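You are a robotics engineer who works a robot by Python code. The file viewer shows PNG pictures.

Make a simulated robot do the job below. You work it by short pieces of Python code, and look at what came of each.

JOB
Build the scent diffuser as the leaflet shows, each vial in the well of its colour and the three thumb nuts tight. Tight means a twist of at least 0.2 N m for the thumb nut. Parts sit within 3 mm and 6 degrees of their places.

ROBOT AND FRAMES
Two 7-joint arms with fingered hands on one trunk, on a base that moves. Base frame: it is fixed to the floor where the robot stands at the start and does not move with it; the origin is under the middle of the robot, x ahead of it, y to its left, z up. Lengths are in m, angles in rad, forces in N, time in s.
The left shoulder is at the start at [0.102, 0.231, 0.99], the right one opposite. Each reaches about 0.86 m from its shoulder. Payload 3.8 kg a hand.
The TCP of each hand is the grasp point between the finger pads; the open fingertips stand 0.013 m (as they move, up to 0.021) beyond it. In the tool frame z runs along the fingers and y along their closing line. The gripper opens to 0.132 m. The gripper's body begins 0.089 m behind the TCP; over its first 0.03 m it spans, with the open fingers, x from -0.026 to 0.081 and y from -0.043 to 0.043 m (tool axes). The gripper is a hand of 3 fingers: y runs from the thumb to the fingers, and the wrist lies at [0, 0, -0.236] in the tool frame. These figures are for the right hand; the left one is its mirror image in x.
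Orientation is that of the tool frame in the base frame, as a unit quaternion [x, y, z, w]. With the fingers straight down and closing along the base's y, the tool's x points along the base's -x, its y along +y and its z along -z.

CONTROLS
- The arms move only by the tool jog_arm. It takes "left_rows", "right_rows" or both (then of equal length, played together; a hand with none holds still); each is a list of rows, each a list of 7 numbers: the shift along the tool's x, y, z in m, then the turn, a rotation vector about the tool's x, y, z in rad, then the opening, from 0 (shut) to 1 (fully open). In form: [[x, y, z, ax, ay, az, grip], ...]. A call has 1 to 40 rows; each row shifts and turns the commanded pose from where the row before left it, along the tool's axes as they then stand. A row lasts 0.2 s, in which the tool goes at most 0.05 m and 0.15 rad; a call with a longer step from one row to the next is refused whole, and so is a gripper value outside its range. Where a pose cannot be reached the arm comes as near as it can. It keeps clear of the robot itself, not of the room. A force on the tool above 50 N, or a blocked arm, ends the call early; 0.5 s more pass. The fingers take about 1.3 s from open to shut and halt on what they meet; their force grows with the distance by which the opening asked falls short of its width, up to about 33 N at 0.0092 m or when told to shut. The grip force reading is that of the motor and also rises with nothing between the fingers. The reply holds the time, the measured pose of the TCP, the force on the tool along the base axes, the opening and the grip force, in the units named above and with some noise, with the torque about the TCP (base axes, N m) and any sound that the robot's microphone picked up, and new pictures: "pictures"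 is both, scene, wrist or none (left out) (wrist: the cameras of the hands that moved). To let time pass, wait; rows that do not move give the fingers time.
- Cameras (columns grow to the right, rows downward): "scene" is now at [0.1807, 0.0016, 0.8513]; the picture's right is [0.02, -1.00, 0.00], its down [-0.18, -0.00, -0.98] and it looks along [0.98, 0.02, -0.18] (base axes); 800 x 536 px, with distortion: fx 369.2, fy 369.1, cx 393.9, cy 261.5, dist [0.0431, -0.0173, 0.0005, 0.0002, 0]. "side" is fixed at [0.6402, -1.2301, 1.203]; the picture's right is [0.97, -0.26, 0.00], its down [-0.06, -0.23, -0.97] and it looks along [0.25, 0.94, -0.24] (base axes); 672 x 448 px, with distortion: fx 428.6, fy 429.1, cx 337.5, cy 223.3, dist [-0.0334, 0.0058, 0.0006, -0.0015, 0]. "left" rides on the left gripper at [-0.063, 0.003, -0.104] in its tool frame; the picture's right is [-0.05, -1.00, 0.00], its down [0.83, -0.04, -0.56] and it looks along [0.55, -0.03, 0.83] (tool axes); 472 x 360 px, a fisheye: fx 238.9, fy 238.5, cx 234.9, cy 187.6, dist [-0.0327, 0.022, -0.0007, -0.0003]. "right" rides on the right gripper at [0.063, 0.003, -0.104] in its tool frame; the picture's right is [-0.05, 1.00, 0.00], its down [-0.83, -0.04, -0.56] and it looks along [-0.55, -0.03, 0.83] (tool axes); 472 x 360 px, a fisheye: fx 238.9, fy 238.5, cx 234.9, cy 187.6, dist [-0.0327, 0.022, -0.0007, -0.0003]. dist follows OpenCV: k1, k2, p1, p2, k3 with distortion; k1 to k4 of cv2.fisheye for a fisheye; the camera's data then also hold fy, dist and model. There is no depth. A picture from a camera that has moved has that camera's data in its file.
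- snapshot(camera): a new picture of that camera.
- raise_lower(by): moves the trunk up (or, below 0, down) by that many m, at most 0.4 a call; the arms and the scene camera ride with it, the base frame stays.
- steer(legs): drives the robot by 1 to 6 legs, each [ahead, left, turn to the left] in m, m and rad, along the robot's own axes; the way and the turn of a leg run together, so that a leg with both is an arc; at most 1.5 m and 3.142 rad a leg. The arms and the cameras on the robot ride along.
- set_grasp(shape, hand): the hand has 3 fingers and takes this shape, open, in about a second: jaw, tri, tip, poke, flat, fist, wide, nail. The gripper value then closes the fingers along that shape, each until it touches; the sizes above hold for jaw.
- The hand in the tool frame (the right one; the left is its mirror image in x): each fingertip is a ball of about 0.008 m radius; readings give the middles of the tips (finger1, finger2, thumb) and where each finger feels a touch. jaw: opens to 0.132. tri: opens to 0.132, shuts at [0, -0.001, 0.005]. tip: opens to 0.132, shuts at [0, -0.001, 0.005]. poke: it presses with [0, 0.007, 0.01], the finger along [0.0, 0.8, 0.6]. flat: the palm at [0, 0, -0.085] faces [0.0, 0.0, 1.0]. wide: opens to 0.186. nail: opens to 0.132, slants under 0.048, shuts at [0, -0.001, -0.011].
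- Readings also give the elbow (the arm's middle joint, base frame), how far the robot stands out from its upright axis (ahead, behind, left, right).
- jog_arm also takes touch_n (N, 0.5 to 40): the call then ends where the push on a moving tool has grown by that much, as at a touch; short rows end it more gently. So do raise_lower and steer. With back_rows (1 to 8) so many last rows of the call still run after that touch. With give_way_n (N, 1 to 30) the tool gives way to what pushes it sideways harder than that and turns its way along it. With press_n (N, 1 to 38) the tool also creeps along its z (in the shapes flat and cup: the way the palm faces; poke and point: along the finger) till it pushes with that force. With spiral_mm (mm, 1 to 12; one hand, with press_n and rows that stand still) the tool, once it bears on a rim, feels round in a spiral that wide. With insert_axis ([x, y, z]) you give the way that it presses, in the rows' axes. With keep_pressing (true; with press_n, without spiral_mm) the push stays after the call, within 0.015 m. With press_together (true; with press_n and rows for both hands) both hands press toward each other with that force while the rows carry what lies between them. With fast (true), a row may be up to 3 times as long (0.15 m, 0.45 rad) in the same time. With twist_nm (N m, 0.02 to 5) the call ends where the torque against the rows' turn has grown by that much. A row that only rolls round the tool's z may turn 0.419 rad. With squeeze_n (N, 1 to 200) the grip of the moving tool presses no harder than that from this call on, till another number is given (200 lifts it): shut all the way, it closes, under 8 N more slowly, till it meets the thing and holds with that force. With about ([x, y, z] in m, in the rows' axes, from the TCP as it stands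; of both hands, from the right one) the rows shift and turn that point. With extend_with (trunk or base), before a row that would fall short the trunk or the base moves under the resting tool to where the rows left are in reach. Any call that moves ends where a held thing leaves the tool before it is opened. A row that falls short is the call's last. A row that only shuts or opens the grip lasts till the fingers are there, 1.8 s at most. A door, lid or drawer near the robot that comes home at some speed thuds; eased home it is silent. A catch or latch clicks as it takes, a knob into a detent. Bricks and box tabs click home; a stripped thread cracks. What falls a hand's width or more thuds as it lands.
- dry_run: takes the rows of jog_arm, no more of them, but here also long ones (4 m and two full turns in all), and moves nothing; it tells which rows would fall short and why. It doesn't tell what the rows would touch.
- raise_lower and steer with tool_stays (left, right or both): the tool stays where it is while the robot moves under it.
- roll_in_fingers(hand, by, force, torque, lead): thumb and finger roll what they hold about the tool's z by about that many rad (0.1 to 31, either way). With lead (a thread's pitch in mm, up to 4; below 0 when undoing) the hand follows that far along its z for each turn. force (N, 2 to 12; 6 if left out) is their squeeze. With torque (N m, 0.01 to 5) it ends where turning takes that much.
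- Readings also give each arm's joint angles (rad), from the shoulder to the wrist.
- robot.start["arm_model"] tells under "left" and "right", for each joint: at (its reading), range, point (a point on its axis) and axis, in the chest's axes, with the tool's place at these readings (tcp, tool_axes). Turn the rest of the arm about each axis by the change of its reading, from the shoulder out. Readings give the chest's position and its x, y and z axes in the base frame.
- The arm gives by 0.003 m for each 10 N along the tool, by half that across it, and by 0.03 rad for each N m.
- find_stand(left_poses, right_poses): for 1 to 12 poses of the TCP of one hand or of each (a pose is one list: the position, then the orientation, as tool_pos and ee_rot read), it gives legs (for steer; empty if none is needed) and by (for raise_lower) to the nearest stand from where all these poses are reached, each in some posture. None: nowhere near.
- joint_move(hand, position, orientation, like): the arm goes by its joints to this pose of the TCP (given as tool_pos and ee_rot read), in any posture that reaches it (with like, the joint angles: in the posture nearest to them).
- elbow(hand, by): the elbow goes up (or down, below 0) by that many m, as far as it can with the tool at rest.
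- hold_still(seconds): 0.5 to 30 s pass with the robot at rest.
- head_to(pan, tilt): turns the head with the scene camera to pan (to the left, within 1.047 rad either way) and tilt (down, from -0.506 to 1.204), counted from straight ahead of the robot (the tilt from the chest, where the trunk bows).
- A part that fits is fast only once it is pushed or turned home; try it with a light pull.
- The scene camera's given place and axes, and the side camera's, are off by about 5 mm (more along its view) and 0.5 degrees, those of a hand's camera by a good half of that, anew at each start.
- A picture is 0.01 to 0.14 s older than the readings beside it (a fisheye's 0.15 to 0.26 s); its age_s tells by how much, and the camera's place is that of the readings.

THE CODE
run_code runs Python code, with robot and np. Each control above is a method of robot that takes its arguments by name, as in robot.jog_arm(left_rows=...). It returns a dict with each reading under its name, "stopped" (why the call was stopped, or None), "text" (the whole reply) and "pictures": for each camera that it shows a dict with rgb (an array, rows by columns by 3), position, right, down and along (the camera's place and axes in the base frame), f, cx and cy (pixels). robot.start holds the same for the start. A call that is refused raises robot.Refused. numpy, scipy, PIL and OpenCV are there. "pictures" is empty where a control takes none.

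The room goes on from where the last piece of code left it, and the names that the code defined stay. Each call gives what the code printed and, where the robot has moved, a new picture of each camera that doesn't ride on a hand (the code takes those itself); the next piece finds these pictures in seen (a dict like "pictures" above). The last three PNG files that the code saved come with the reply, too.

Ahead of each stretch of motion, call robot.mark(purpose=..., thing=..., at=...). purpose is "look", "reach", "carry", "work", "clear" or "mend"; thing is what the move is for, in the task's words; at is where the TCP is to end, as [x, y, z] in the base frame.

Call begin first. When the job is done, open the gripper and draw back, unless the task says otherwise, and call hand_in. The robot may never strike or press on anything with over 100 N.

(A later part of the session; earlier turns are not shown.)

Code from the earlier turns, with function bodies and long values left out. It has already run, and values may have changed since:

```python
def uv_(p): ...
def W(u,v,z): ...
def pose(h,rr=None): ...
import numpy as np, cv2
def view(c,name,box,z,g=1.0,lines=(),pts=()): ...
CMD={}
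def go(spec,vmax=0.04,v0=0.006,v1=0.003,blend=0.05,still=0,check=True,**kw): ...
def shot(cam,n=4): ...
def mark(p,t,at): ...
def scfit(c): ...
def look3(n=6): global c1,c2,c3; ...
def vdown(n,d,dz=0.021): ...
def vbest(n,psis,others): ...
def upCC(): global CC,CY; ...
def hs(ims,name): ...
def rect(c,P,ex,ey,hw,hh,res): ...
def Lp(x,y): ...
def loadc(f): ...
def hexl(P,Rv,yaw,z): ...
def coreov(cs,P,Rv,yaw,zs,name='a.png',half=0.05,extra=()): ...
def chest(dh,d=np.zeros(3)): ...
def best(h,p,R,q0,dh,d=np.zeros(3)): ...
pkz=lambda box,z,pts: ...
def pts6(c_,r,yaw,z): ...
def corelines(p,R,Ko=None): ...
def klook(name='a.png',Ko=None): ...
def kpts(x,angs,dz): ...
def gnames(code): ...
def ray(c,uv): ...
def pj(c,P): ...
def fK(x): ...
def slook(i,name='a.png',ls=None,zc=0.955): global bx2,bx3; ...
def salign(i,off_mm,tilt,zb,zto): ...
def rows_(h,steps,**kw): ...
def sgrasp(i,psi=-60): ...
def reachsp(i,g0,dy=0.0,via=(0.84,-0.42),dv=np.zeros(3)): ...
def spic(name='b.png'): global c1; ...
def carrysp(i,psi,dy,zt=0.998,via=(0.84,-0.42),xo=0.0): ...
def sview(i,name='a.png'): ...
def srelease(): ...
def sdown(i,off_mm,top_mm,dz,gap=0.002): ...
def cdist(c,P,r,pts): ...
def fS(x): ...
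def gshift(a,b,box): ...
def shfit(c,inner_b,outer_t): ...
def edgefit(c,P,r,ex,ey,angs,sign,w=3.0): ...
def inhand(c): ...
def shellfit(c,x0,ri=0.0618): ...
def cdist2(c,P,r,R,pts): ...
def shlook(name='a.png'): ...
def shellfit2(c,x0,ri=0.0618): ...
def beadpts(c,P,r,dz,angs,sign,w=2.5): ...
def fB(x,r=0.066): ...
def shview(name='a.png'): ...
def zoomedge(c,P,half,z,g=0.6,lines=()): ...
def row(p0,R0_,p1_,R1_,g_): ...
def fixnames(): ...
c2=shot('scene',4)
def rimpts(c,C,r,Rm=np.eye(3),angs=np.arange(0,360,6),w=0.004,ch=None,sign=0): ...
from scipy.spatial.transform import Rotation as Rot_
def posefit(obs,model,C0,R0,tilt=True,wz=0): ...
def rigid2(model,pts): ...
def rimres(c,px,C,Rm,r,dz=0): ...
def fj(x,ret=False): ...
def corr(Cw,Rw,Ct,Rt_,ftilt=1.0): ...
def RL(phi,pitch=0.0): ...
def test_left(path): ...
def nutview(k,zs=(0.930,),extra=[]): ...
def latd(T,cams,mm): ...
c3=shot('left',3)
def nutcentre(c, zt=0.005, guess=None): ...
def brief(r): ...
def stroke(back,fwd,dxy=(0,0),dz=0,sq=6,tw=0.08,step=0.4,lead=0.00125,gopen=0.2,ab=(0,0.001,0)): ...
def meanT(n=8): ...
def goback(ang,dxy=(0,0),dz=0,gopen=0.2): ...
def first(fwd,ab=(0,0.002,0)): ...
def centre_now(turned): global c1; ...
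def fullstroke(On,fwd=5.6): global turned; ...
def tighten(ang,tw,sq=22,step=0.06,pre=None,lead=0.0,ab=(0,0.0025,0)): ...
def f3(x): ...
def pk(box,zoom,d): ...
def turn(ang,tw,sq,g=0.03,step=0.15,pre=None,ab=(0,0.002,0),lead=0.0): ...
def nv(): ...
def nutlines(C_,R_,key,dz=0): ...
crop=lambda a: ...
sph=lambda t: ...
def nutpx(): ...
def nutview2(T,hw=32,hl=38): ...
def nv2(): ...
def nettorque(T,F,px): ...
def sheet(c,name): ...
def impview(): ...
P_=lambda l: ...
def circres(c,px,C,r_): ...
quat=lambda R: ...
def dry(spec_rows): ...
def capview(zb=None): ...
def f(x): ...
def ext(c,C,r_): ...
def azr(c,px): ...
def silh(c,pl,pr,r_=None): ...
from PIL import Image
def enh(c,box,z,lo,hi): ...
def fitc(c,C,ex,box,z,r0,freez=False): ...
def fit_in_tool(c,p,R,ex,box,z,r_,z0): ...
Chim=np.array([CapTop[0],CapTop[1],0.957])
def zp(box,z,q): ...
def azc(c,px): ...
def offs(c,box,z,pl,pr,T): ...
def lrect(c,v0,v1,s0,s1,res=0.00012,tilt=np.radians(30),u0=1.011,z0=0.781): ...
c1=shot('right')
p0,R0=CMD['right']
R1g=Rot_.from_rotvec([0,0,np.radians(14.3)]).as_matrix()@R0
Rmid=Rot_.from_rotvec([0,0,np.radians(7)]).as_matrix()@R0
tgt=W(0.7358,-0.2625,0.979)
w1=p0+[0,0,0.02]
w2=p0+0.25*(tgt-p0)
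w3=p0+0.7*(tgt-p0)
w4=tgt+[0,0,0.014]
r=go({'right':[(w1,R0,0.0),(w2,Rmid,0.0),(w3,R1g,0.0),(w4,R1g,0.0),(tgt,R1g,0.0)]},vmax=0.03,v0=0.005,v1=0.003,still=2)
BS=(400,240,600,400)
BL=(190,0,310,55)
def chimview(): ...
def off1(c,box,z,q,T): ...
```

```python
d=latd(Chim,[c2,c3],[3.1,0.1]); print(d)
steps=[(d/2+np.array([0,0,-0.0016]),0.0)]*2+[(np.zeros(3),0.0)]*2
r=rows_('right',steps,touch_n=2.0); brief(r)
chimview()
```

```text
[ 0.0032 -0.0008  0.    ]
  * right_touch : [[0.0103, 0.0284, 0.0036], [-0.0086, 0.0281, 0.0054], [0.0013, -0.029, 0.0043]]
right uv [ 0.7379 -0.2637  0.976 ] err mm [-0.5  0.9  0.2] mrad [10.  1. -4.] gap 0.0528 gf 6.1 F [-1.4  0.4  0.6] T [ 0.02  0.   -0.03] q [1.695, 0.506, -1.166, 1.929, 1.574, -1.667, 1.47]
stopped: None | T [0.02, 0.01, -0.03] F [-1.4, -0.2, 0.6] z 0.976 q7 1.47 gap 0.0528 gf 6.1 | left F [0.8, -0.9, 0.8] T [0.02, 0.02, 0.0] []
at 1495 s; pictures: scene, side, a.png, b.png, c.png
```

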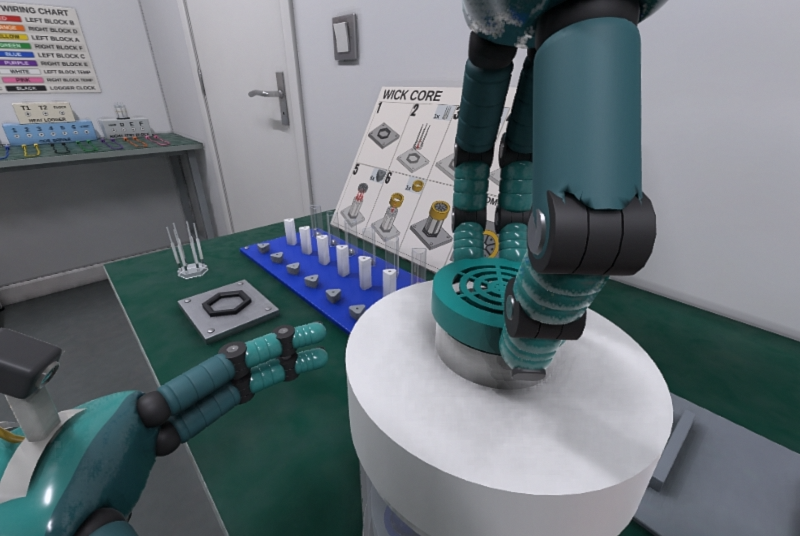

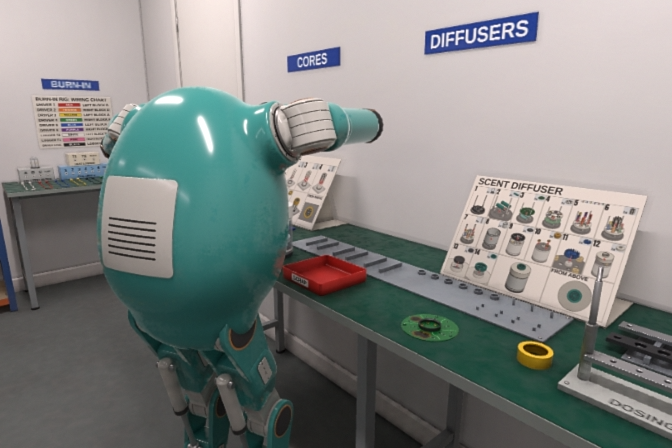

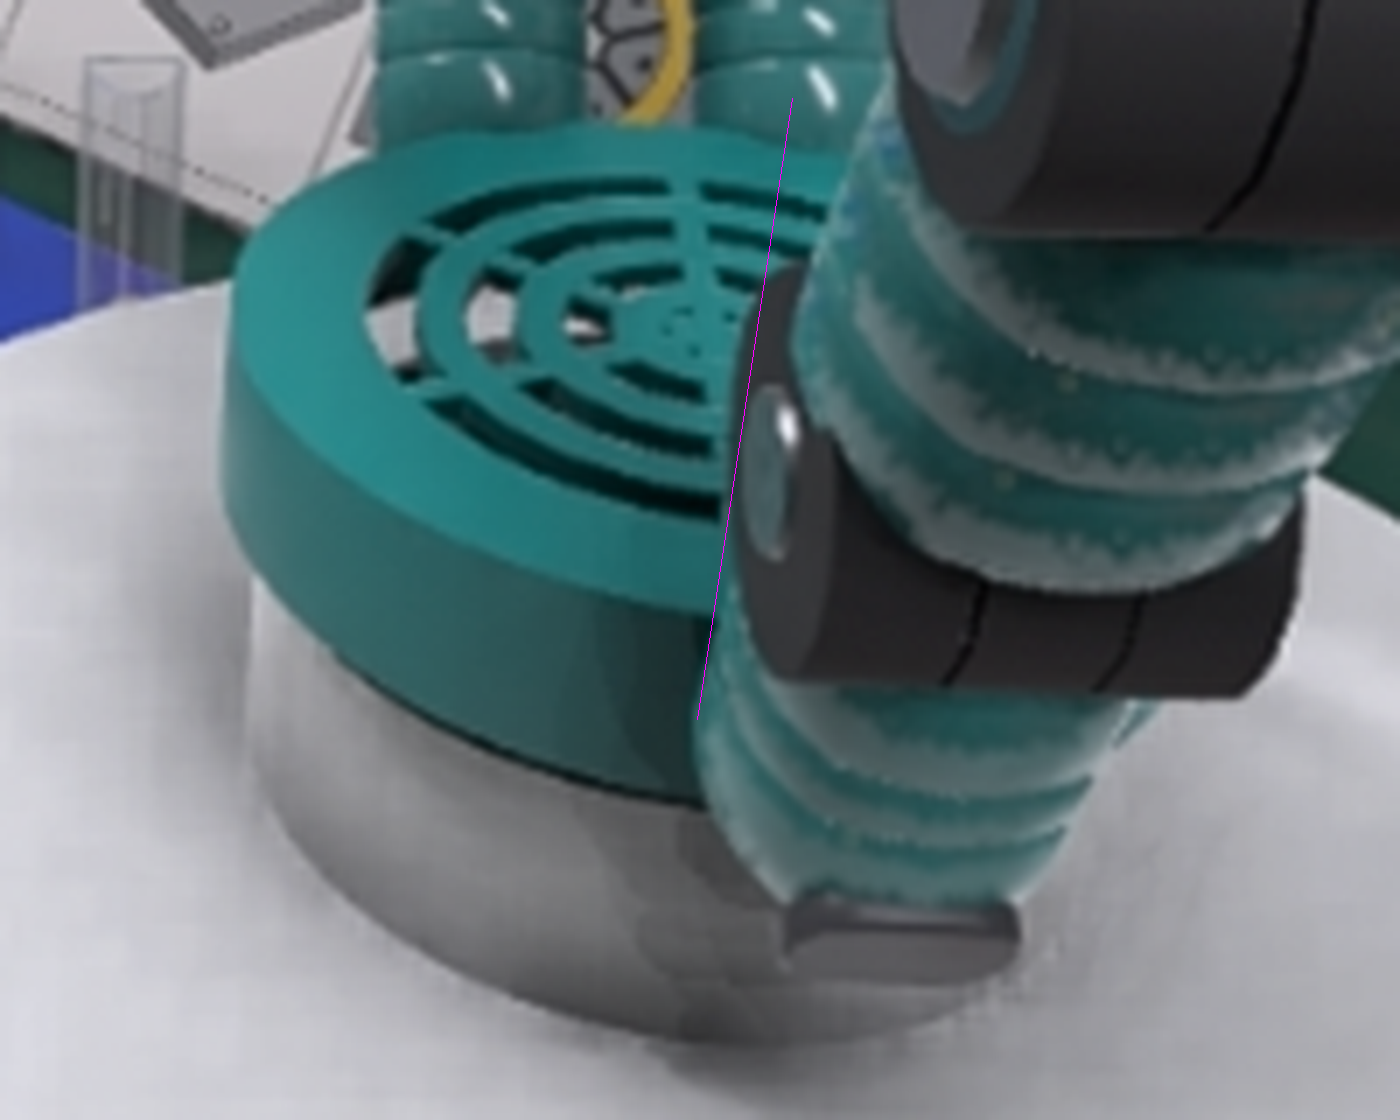

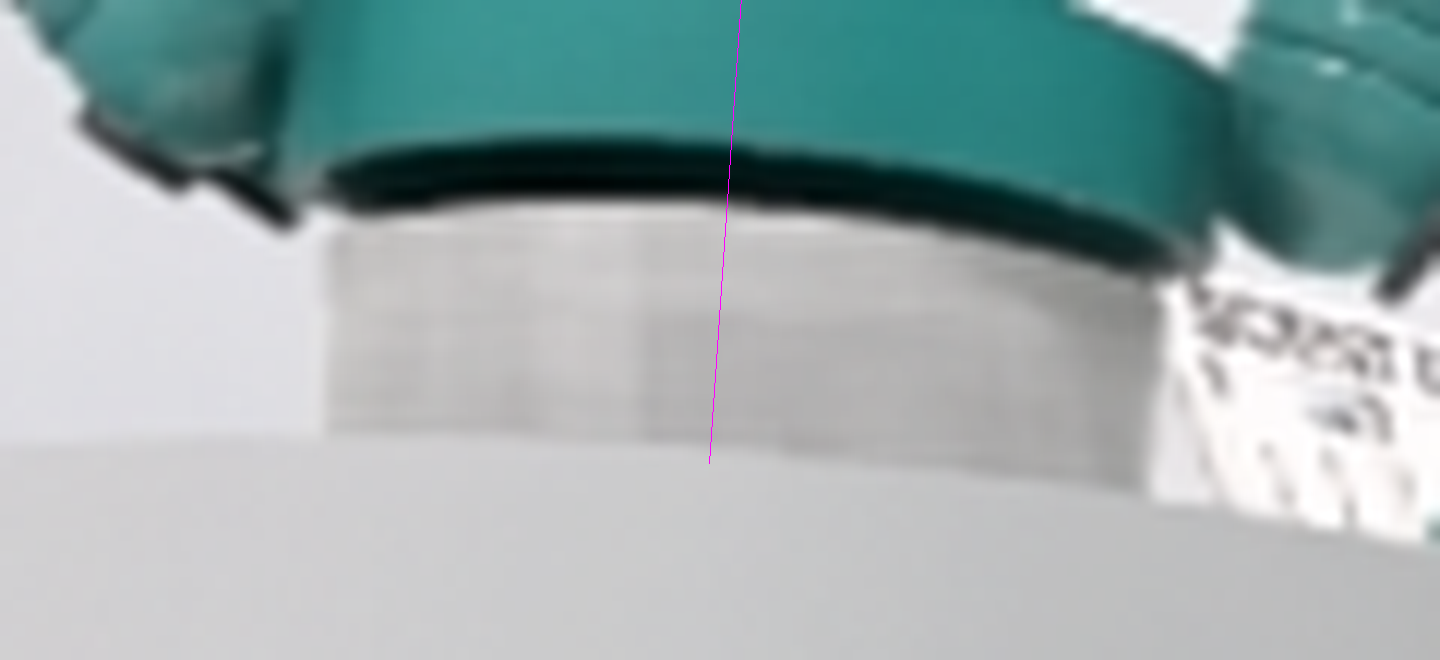

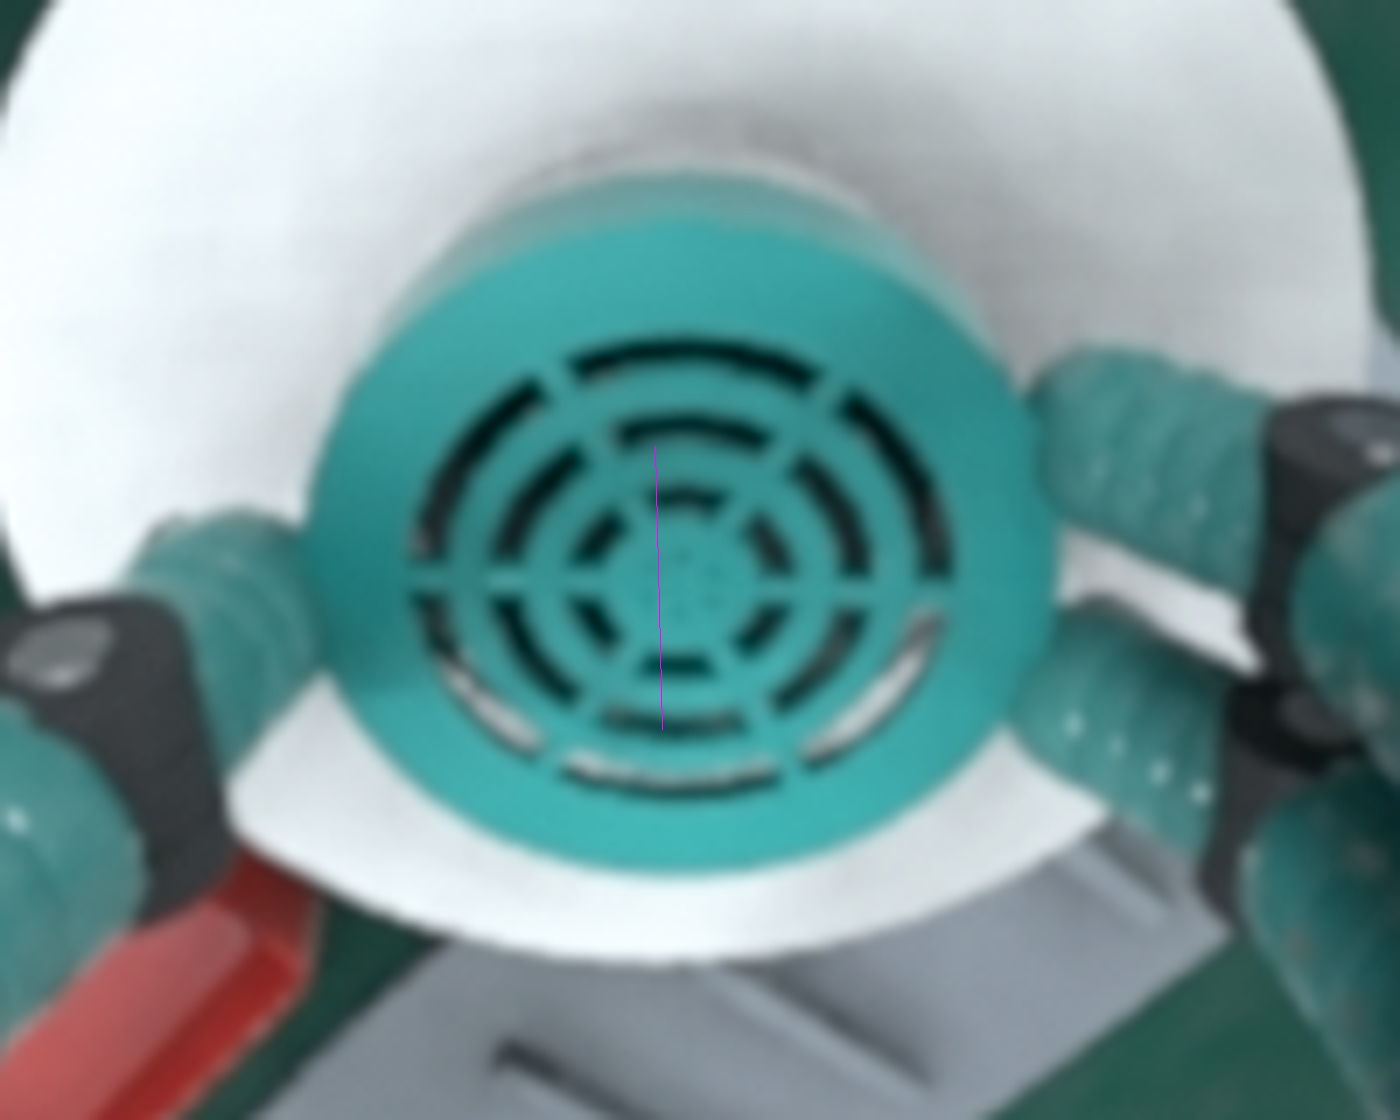

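```python
print('scene chimney L',round(off1(c2,BS,7,(248,680),Chim),2))
print('scene grille left, centre',[round(off1(c2,BS,7,q,Chim),2) for q in ((221,460),(230,320),(706,332))])
for nm,pl,pr in (('outer',(330,250),(1163,315)),('grille',(279,170),(1217,245))):
    print('left',nm,np.round(offs(c3,BL,12,pl,pr,Chim),2))
```

```text
scene chimney L -28.04
scene grille left, centre [np.float64(-30.49), np.float64(-30.36), np.float64(-2.04)]
left outer [ 1.76 26.59]
left grille [ 1.52 29.84]
at 1495 s; pictures: none, as the robot has not moved
```

```python
d=latd(Chim,[c2,c3],[-0.2,0.2])
steps=[(d+np.array([0,0,-0.001]),0.0)]+[(np.array([0,0,-0.0012]),0.0)]*12+[(np.zeros(3),0.0)]*2
r=rows_('right',steps,touch_n=3.0); brief(r)
chimview()
```

```text
STOPPED: stopped in row 15 (right hand): the force on the tool changed by as much as was asked; the commanded pose now lies on the row's line, as far along as the tool got
  * right_touch : [[0.0104, 0.0294, 0.0033], [-0.0093, 0.0278, 0.0043], [0.0013, -0.0286, 0.0039]]
  * heard : snap
  * stopped in row 15 (right hand) : the force on the tool changed by as much as was asked; the commanded pose now lies on the row's line, as far along as the tool got
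right uv [ 0.7371 -0.2634  0.9627] err mm [-0.9  1.2  2.3] mrad [ 8.  3. -4.] gap 0.0528 gf 5.5 F [ 0.4 -0.4  1.1] T [-0.04  0.03  0.01] q [1.674, 0.499, -1.187, 1.927, 1.546, -1.653, 1.468]
stopped: stopped in row 15 (right hand): the force on the tool changed by as much as was asked; the commanded pose now lies on the row's line, as far along as the tool got | T [-0.05, 0.01, 0.01] F [0.5, -0.2, 1.1] z 0.9627 q7 1.468 gap 0.0528 gf 5.5 | left F [-0.1, -0.3, -0.7] T [-0.04, -0.05, 0.01] ['heard: snap']
at 1498 s; pictures: scene, side, a.png, b.png, c.png
```

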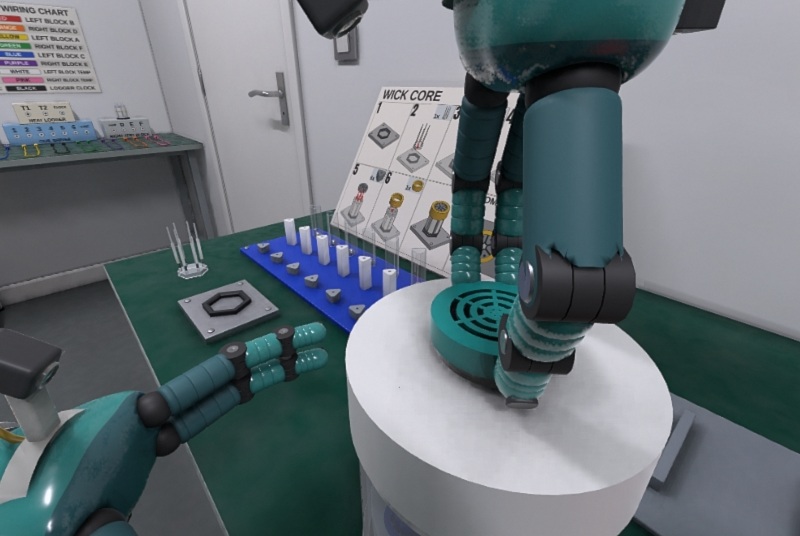

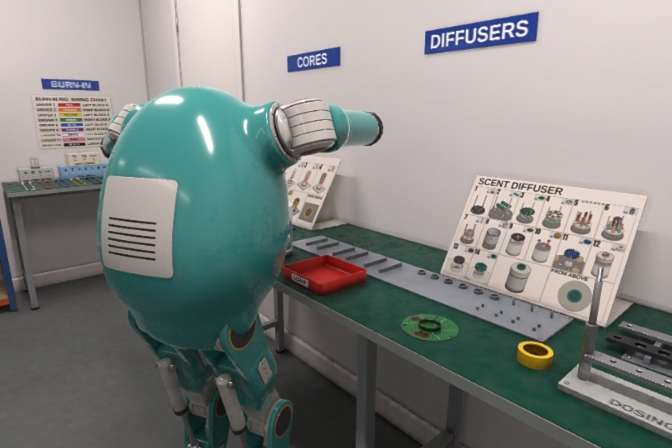

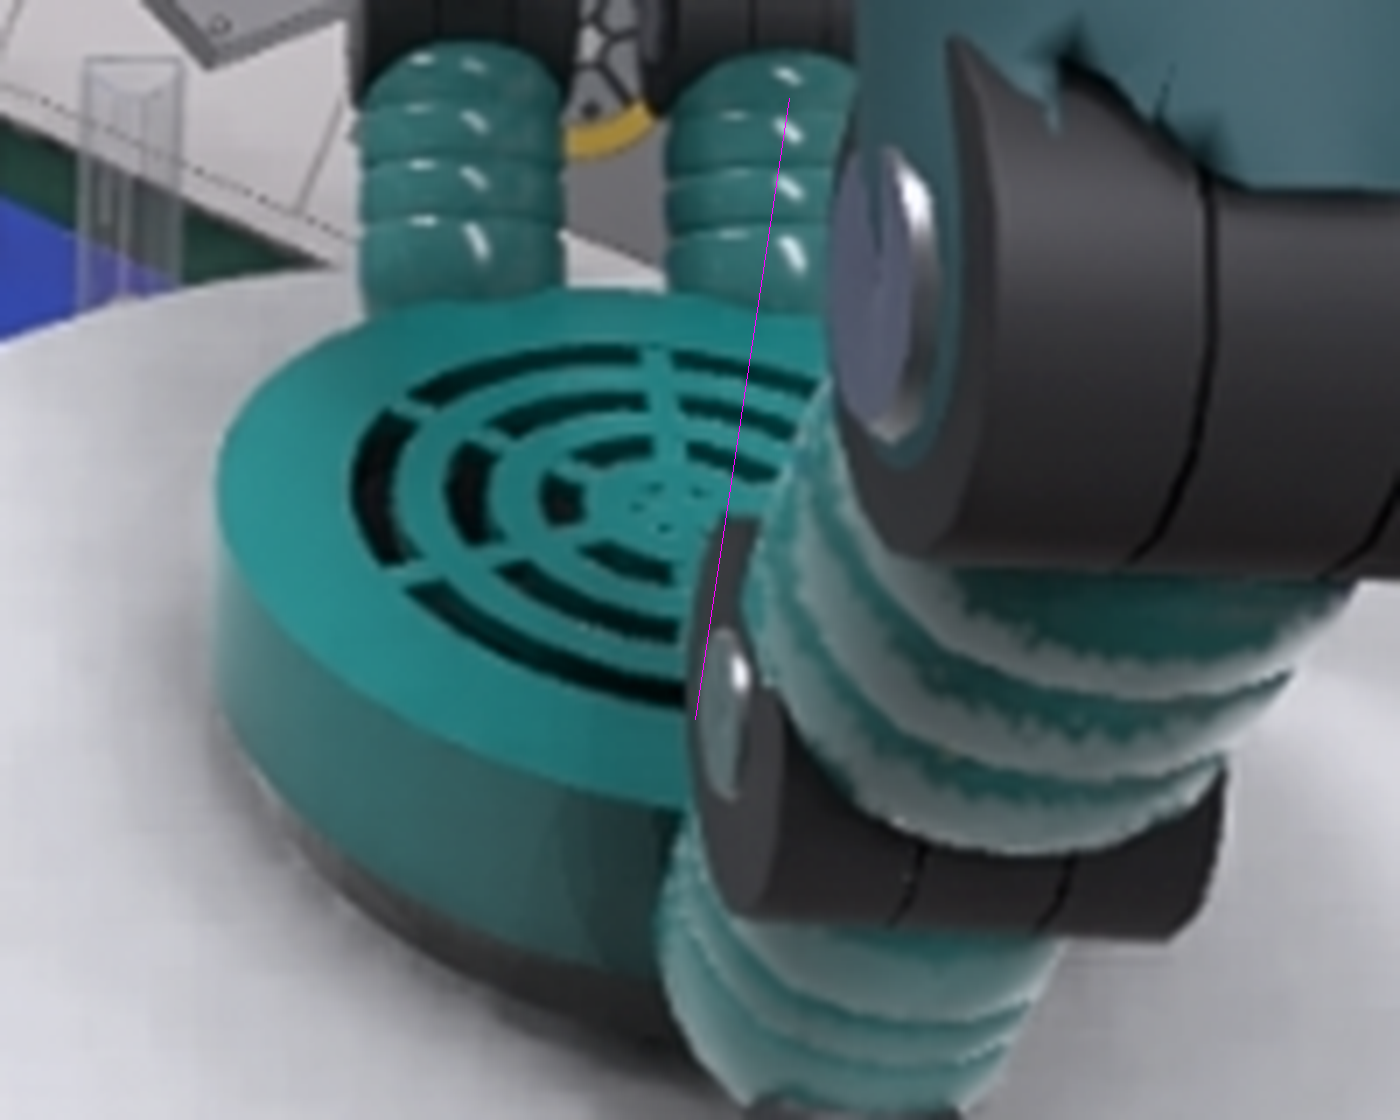

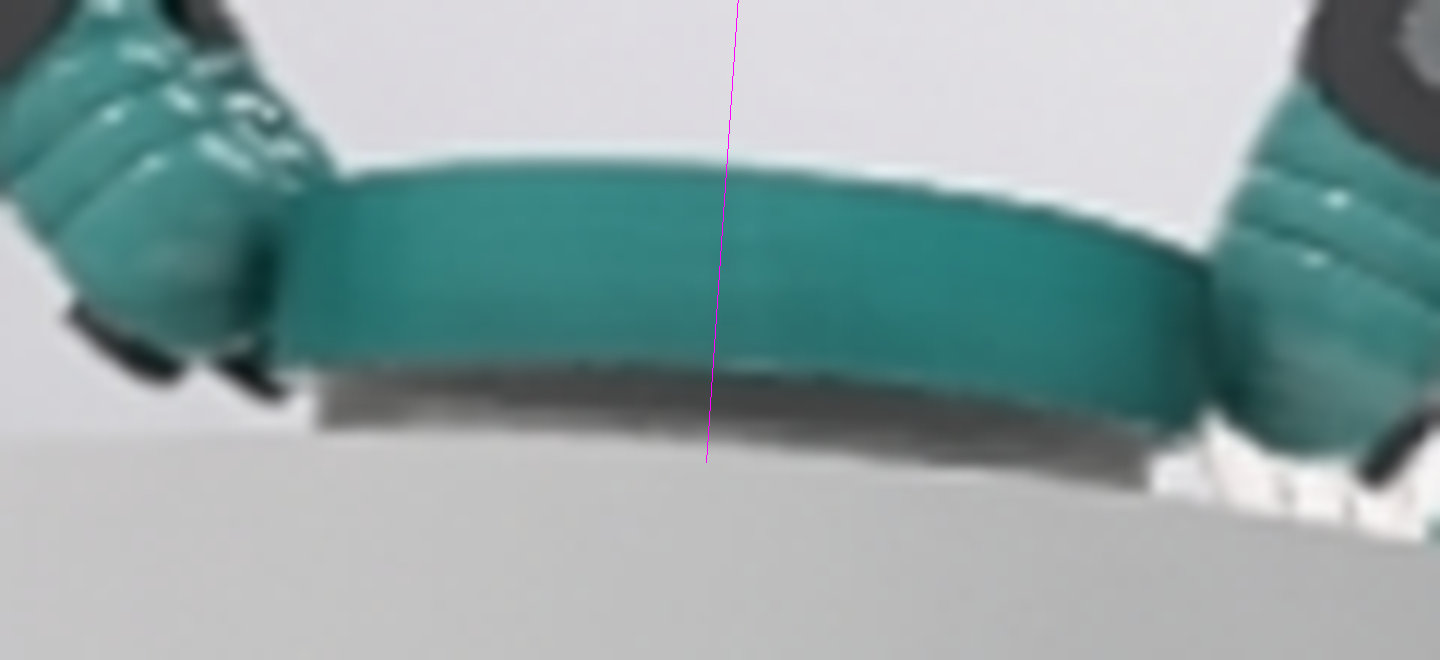

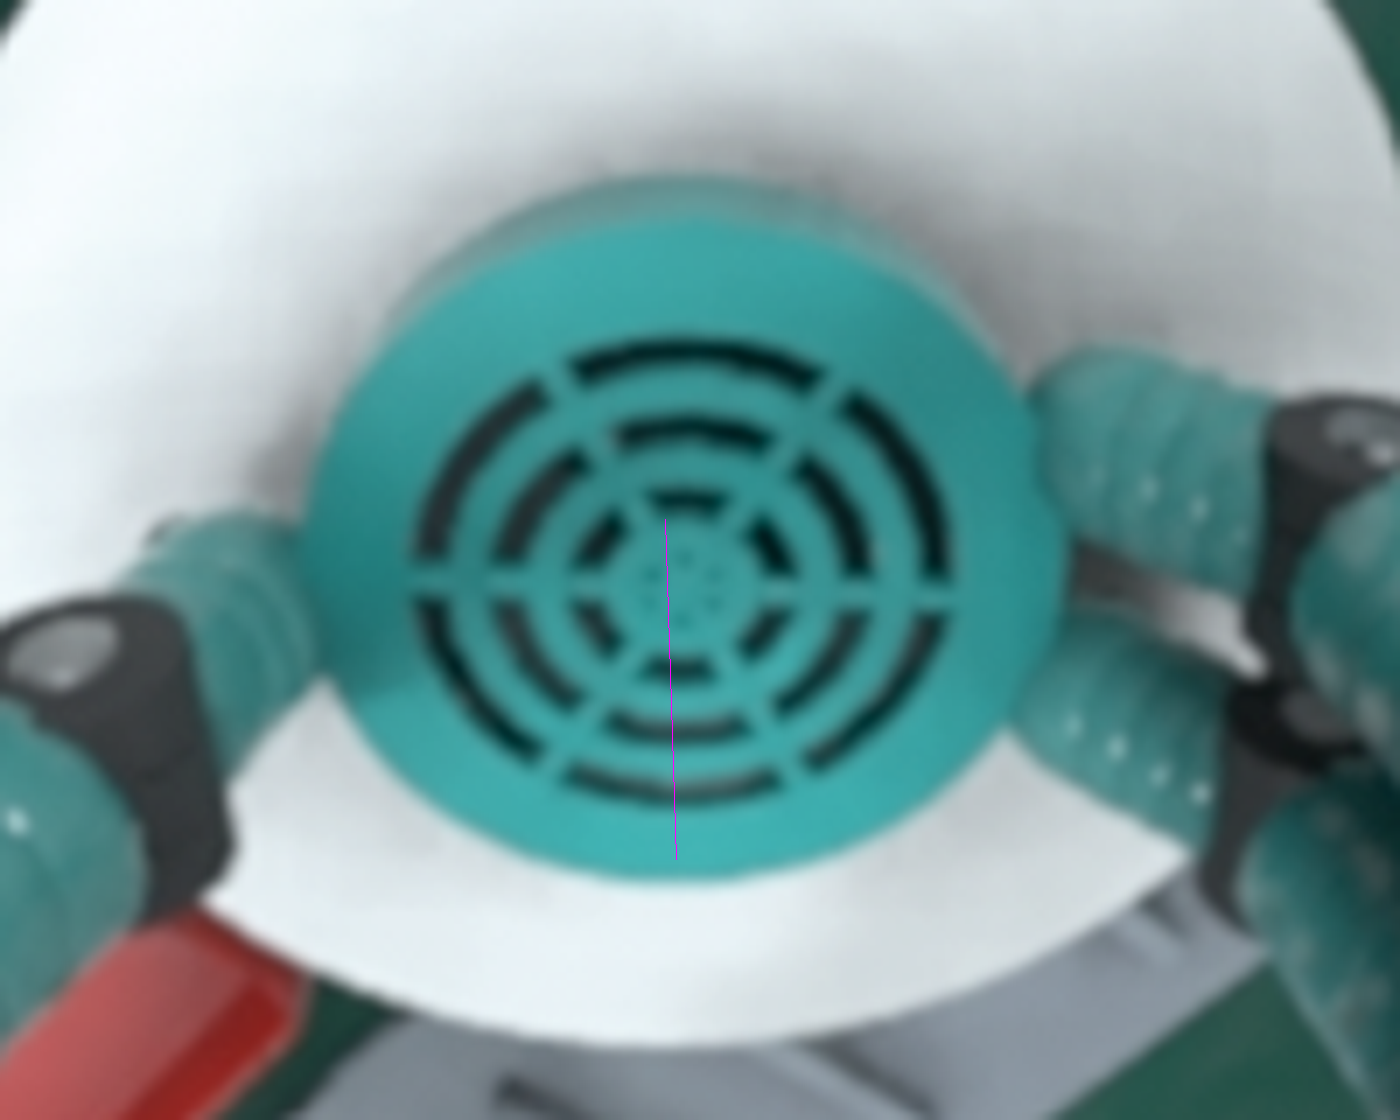

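```python
grL0=dict(c3)
mark('work','grille',pose('right')[0]+[0,0,0.001])
r=rows_('right',[(np.array([0,0,0.001]),0.0)]*2+[(np.zeros(3),0.0)]*3); brief(r)
print(r['right_mean force'])
look3()
a=view(grL0,None,BL,12,0.9); b=view(c3,None,BL,12,0.9)
Image.fromarray(np.vstack([a,b])).save('a.png')
```

```text
* right_touch : [[0.0101, 0.028, 0.0054], [-0.0084, 0.028, 0.0045], [0.0011, -0.0285, 0.0037]]
right uv [ 0.7374 -0.2634  0.9643] err mm [ 0.3 -0.  -0.4] mrad [0. 0. 0.] gap 0.0527 gf 6.2 F [ 0.1 -0.6 -2.4] T [0.03 0.04 0.  ] q [1.676, 0.499, -1.185, 1.929, 1.548, -1.653, 1.468]
stopped: None | T [0.01, 0.05, 0.0] F [0.4, -0.5, -2.4] z 0.9643 q7 1.468 gap 0.0527 gf 6.2 | left F [1.3, -0.4, 0.0] T [0.02, -0.03, 0.03] []
[0.0, -0.55, -2.49]
at 1499 s; pictures: scene, side, a.png
```

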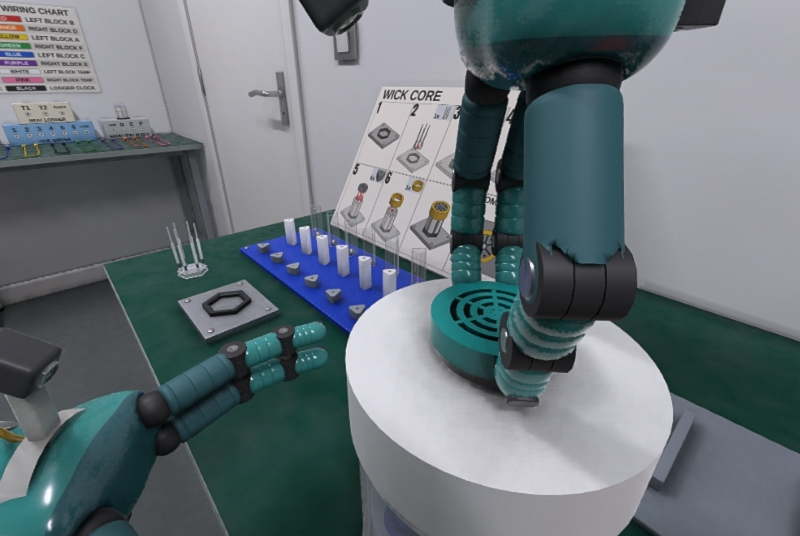

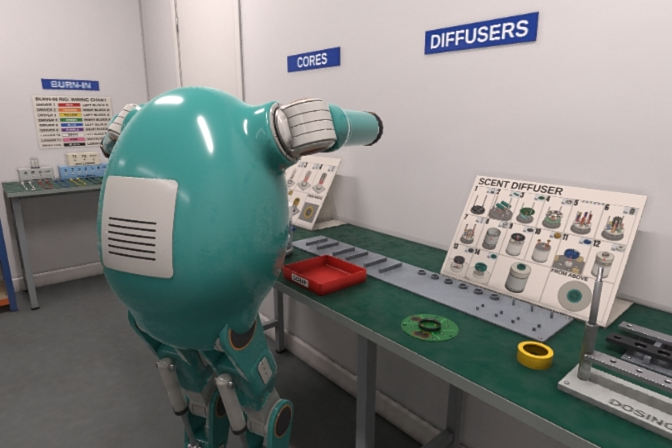

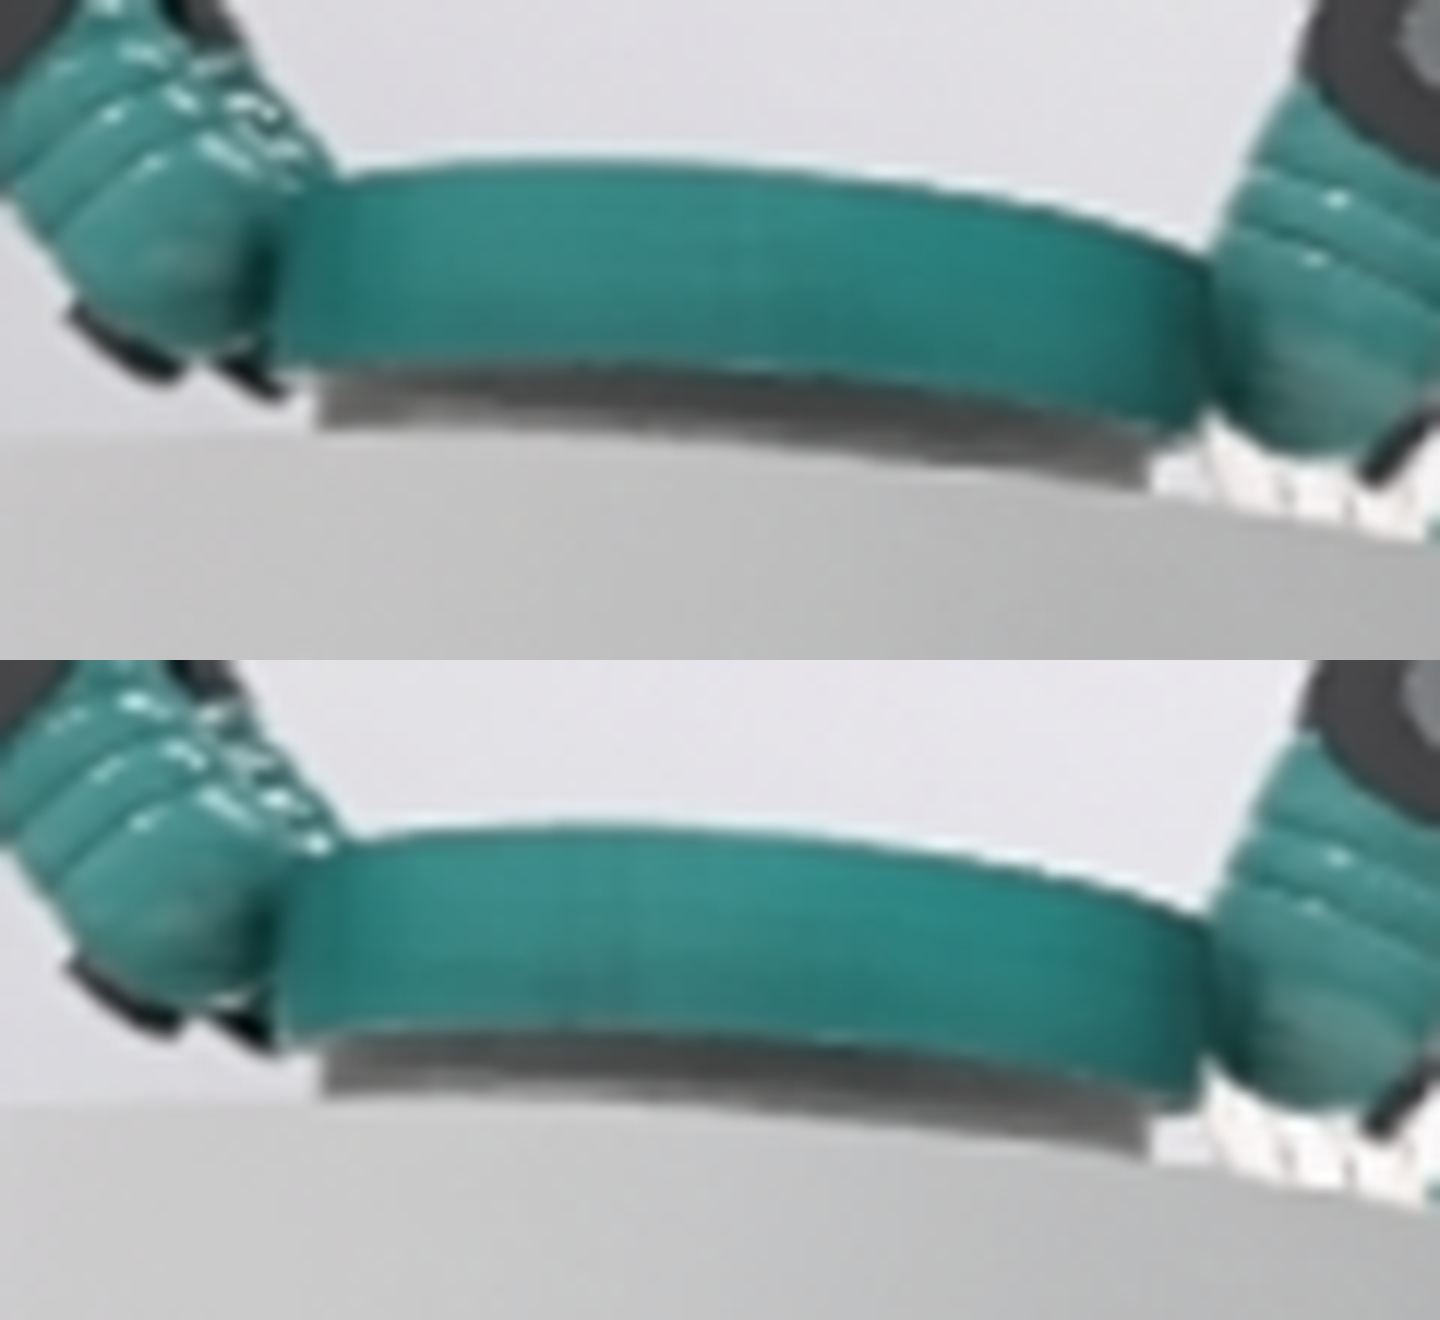

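```python
p,R=pose('right')
endR=W(0.80,-0.53,1.04)
mark('clear','grille',endR)
r=rows_('right',[(np.array([0,0,-0.001]),0.42),(np.zeros(3),0.49),(np.array([0,0,0.003]),0.55),(np.array([0,0,0.008]),0.58)]); brief(r)
p0,R0=CMD['right']
pl,Rl0=CMD['left']
print('left',uv_(pl),Rl0.round(2))
w1=p0+[0,0,0.035]
w2=p0+0.4*(endR-p0); w2[2]=1.035
r=go({'right':[(w1,R0,0.6),(w2,R0,0.62),(endR,R0,0.65)]},vmax=0.035,v0=0.01,v1=0.004,still=1); brief(r)
look3()
view(c3,'a.png',(120,0,380,280),5,0.8); view(c2,'b.png',(320,240,720,536),4,0.9); view(c1,'c.png',(0,0,472,360),3,0.8)
```

```text
right uv [ 0.7367 -0.2633  0.9737] err mm [-0.4  0.1 -1. ] mrad [ 2. -1. -0.] gap 0.0755 gf 0.1 F [-0.4 -0.3  0.2] T [-0.   -0.01 -0.01] q [1.691, 0.501, -1.168, 1.927, 1.567, -1.667, 1.471]
stopped: None | T [0.0, -0.01, -0.01] F [-0.2, -0.4, 0.2] z 0.9737 q7 1.471 gap 0.0755 gf 0.1 | left F [1.2, -0.1, 0.8] T [0.01, 0.0, 0.04] []
left [ 0.6679 -0.2074  0.8744] [[-0.    0.17  0.98]
 [-0.    0.98 -0.17]
 [-1.   -0.    0.  ]]
right uv [ 0.8003 -0.5299  1.0383] err mm [ 0.3  0.1 -1.7] mrad [ 2. -1. -0.] gap 0.0849 gf 0.0 F [ 0.2 -0.4  0.4] T [0.01 0.   0.01] q [1.326, 1.429, -0.646, 2.512, 1.932, -1.721, 1.145]
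stopped: None | T [0.01, 0.01, 0.01] F [0.4, -0.3, 0.4] z 1.0383 q7 1.145 gap 0.0849 gf 0.0 | left F [0.0, -0.1, 0.1] T [0.01, -0.01, 0.02] []
at 1504 s; pictures: scene, side, a.png, b.png, c.png
```

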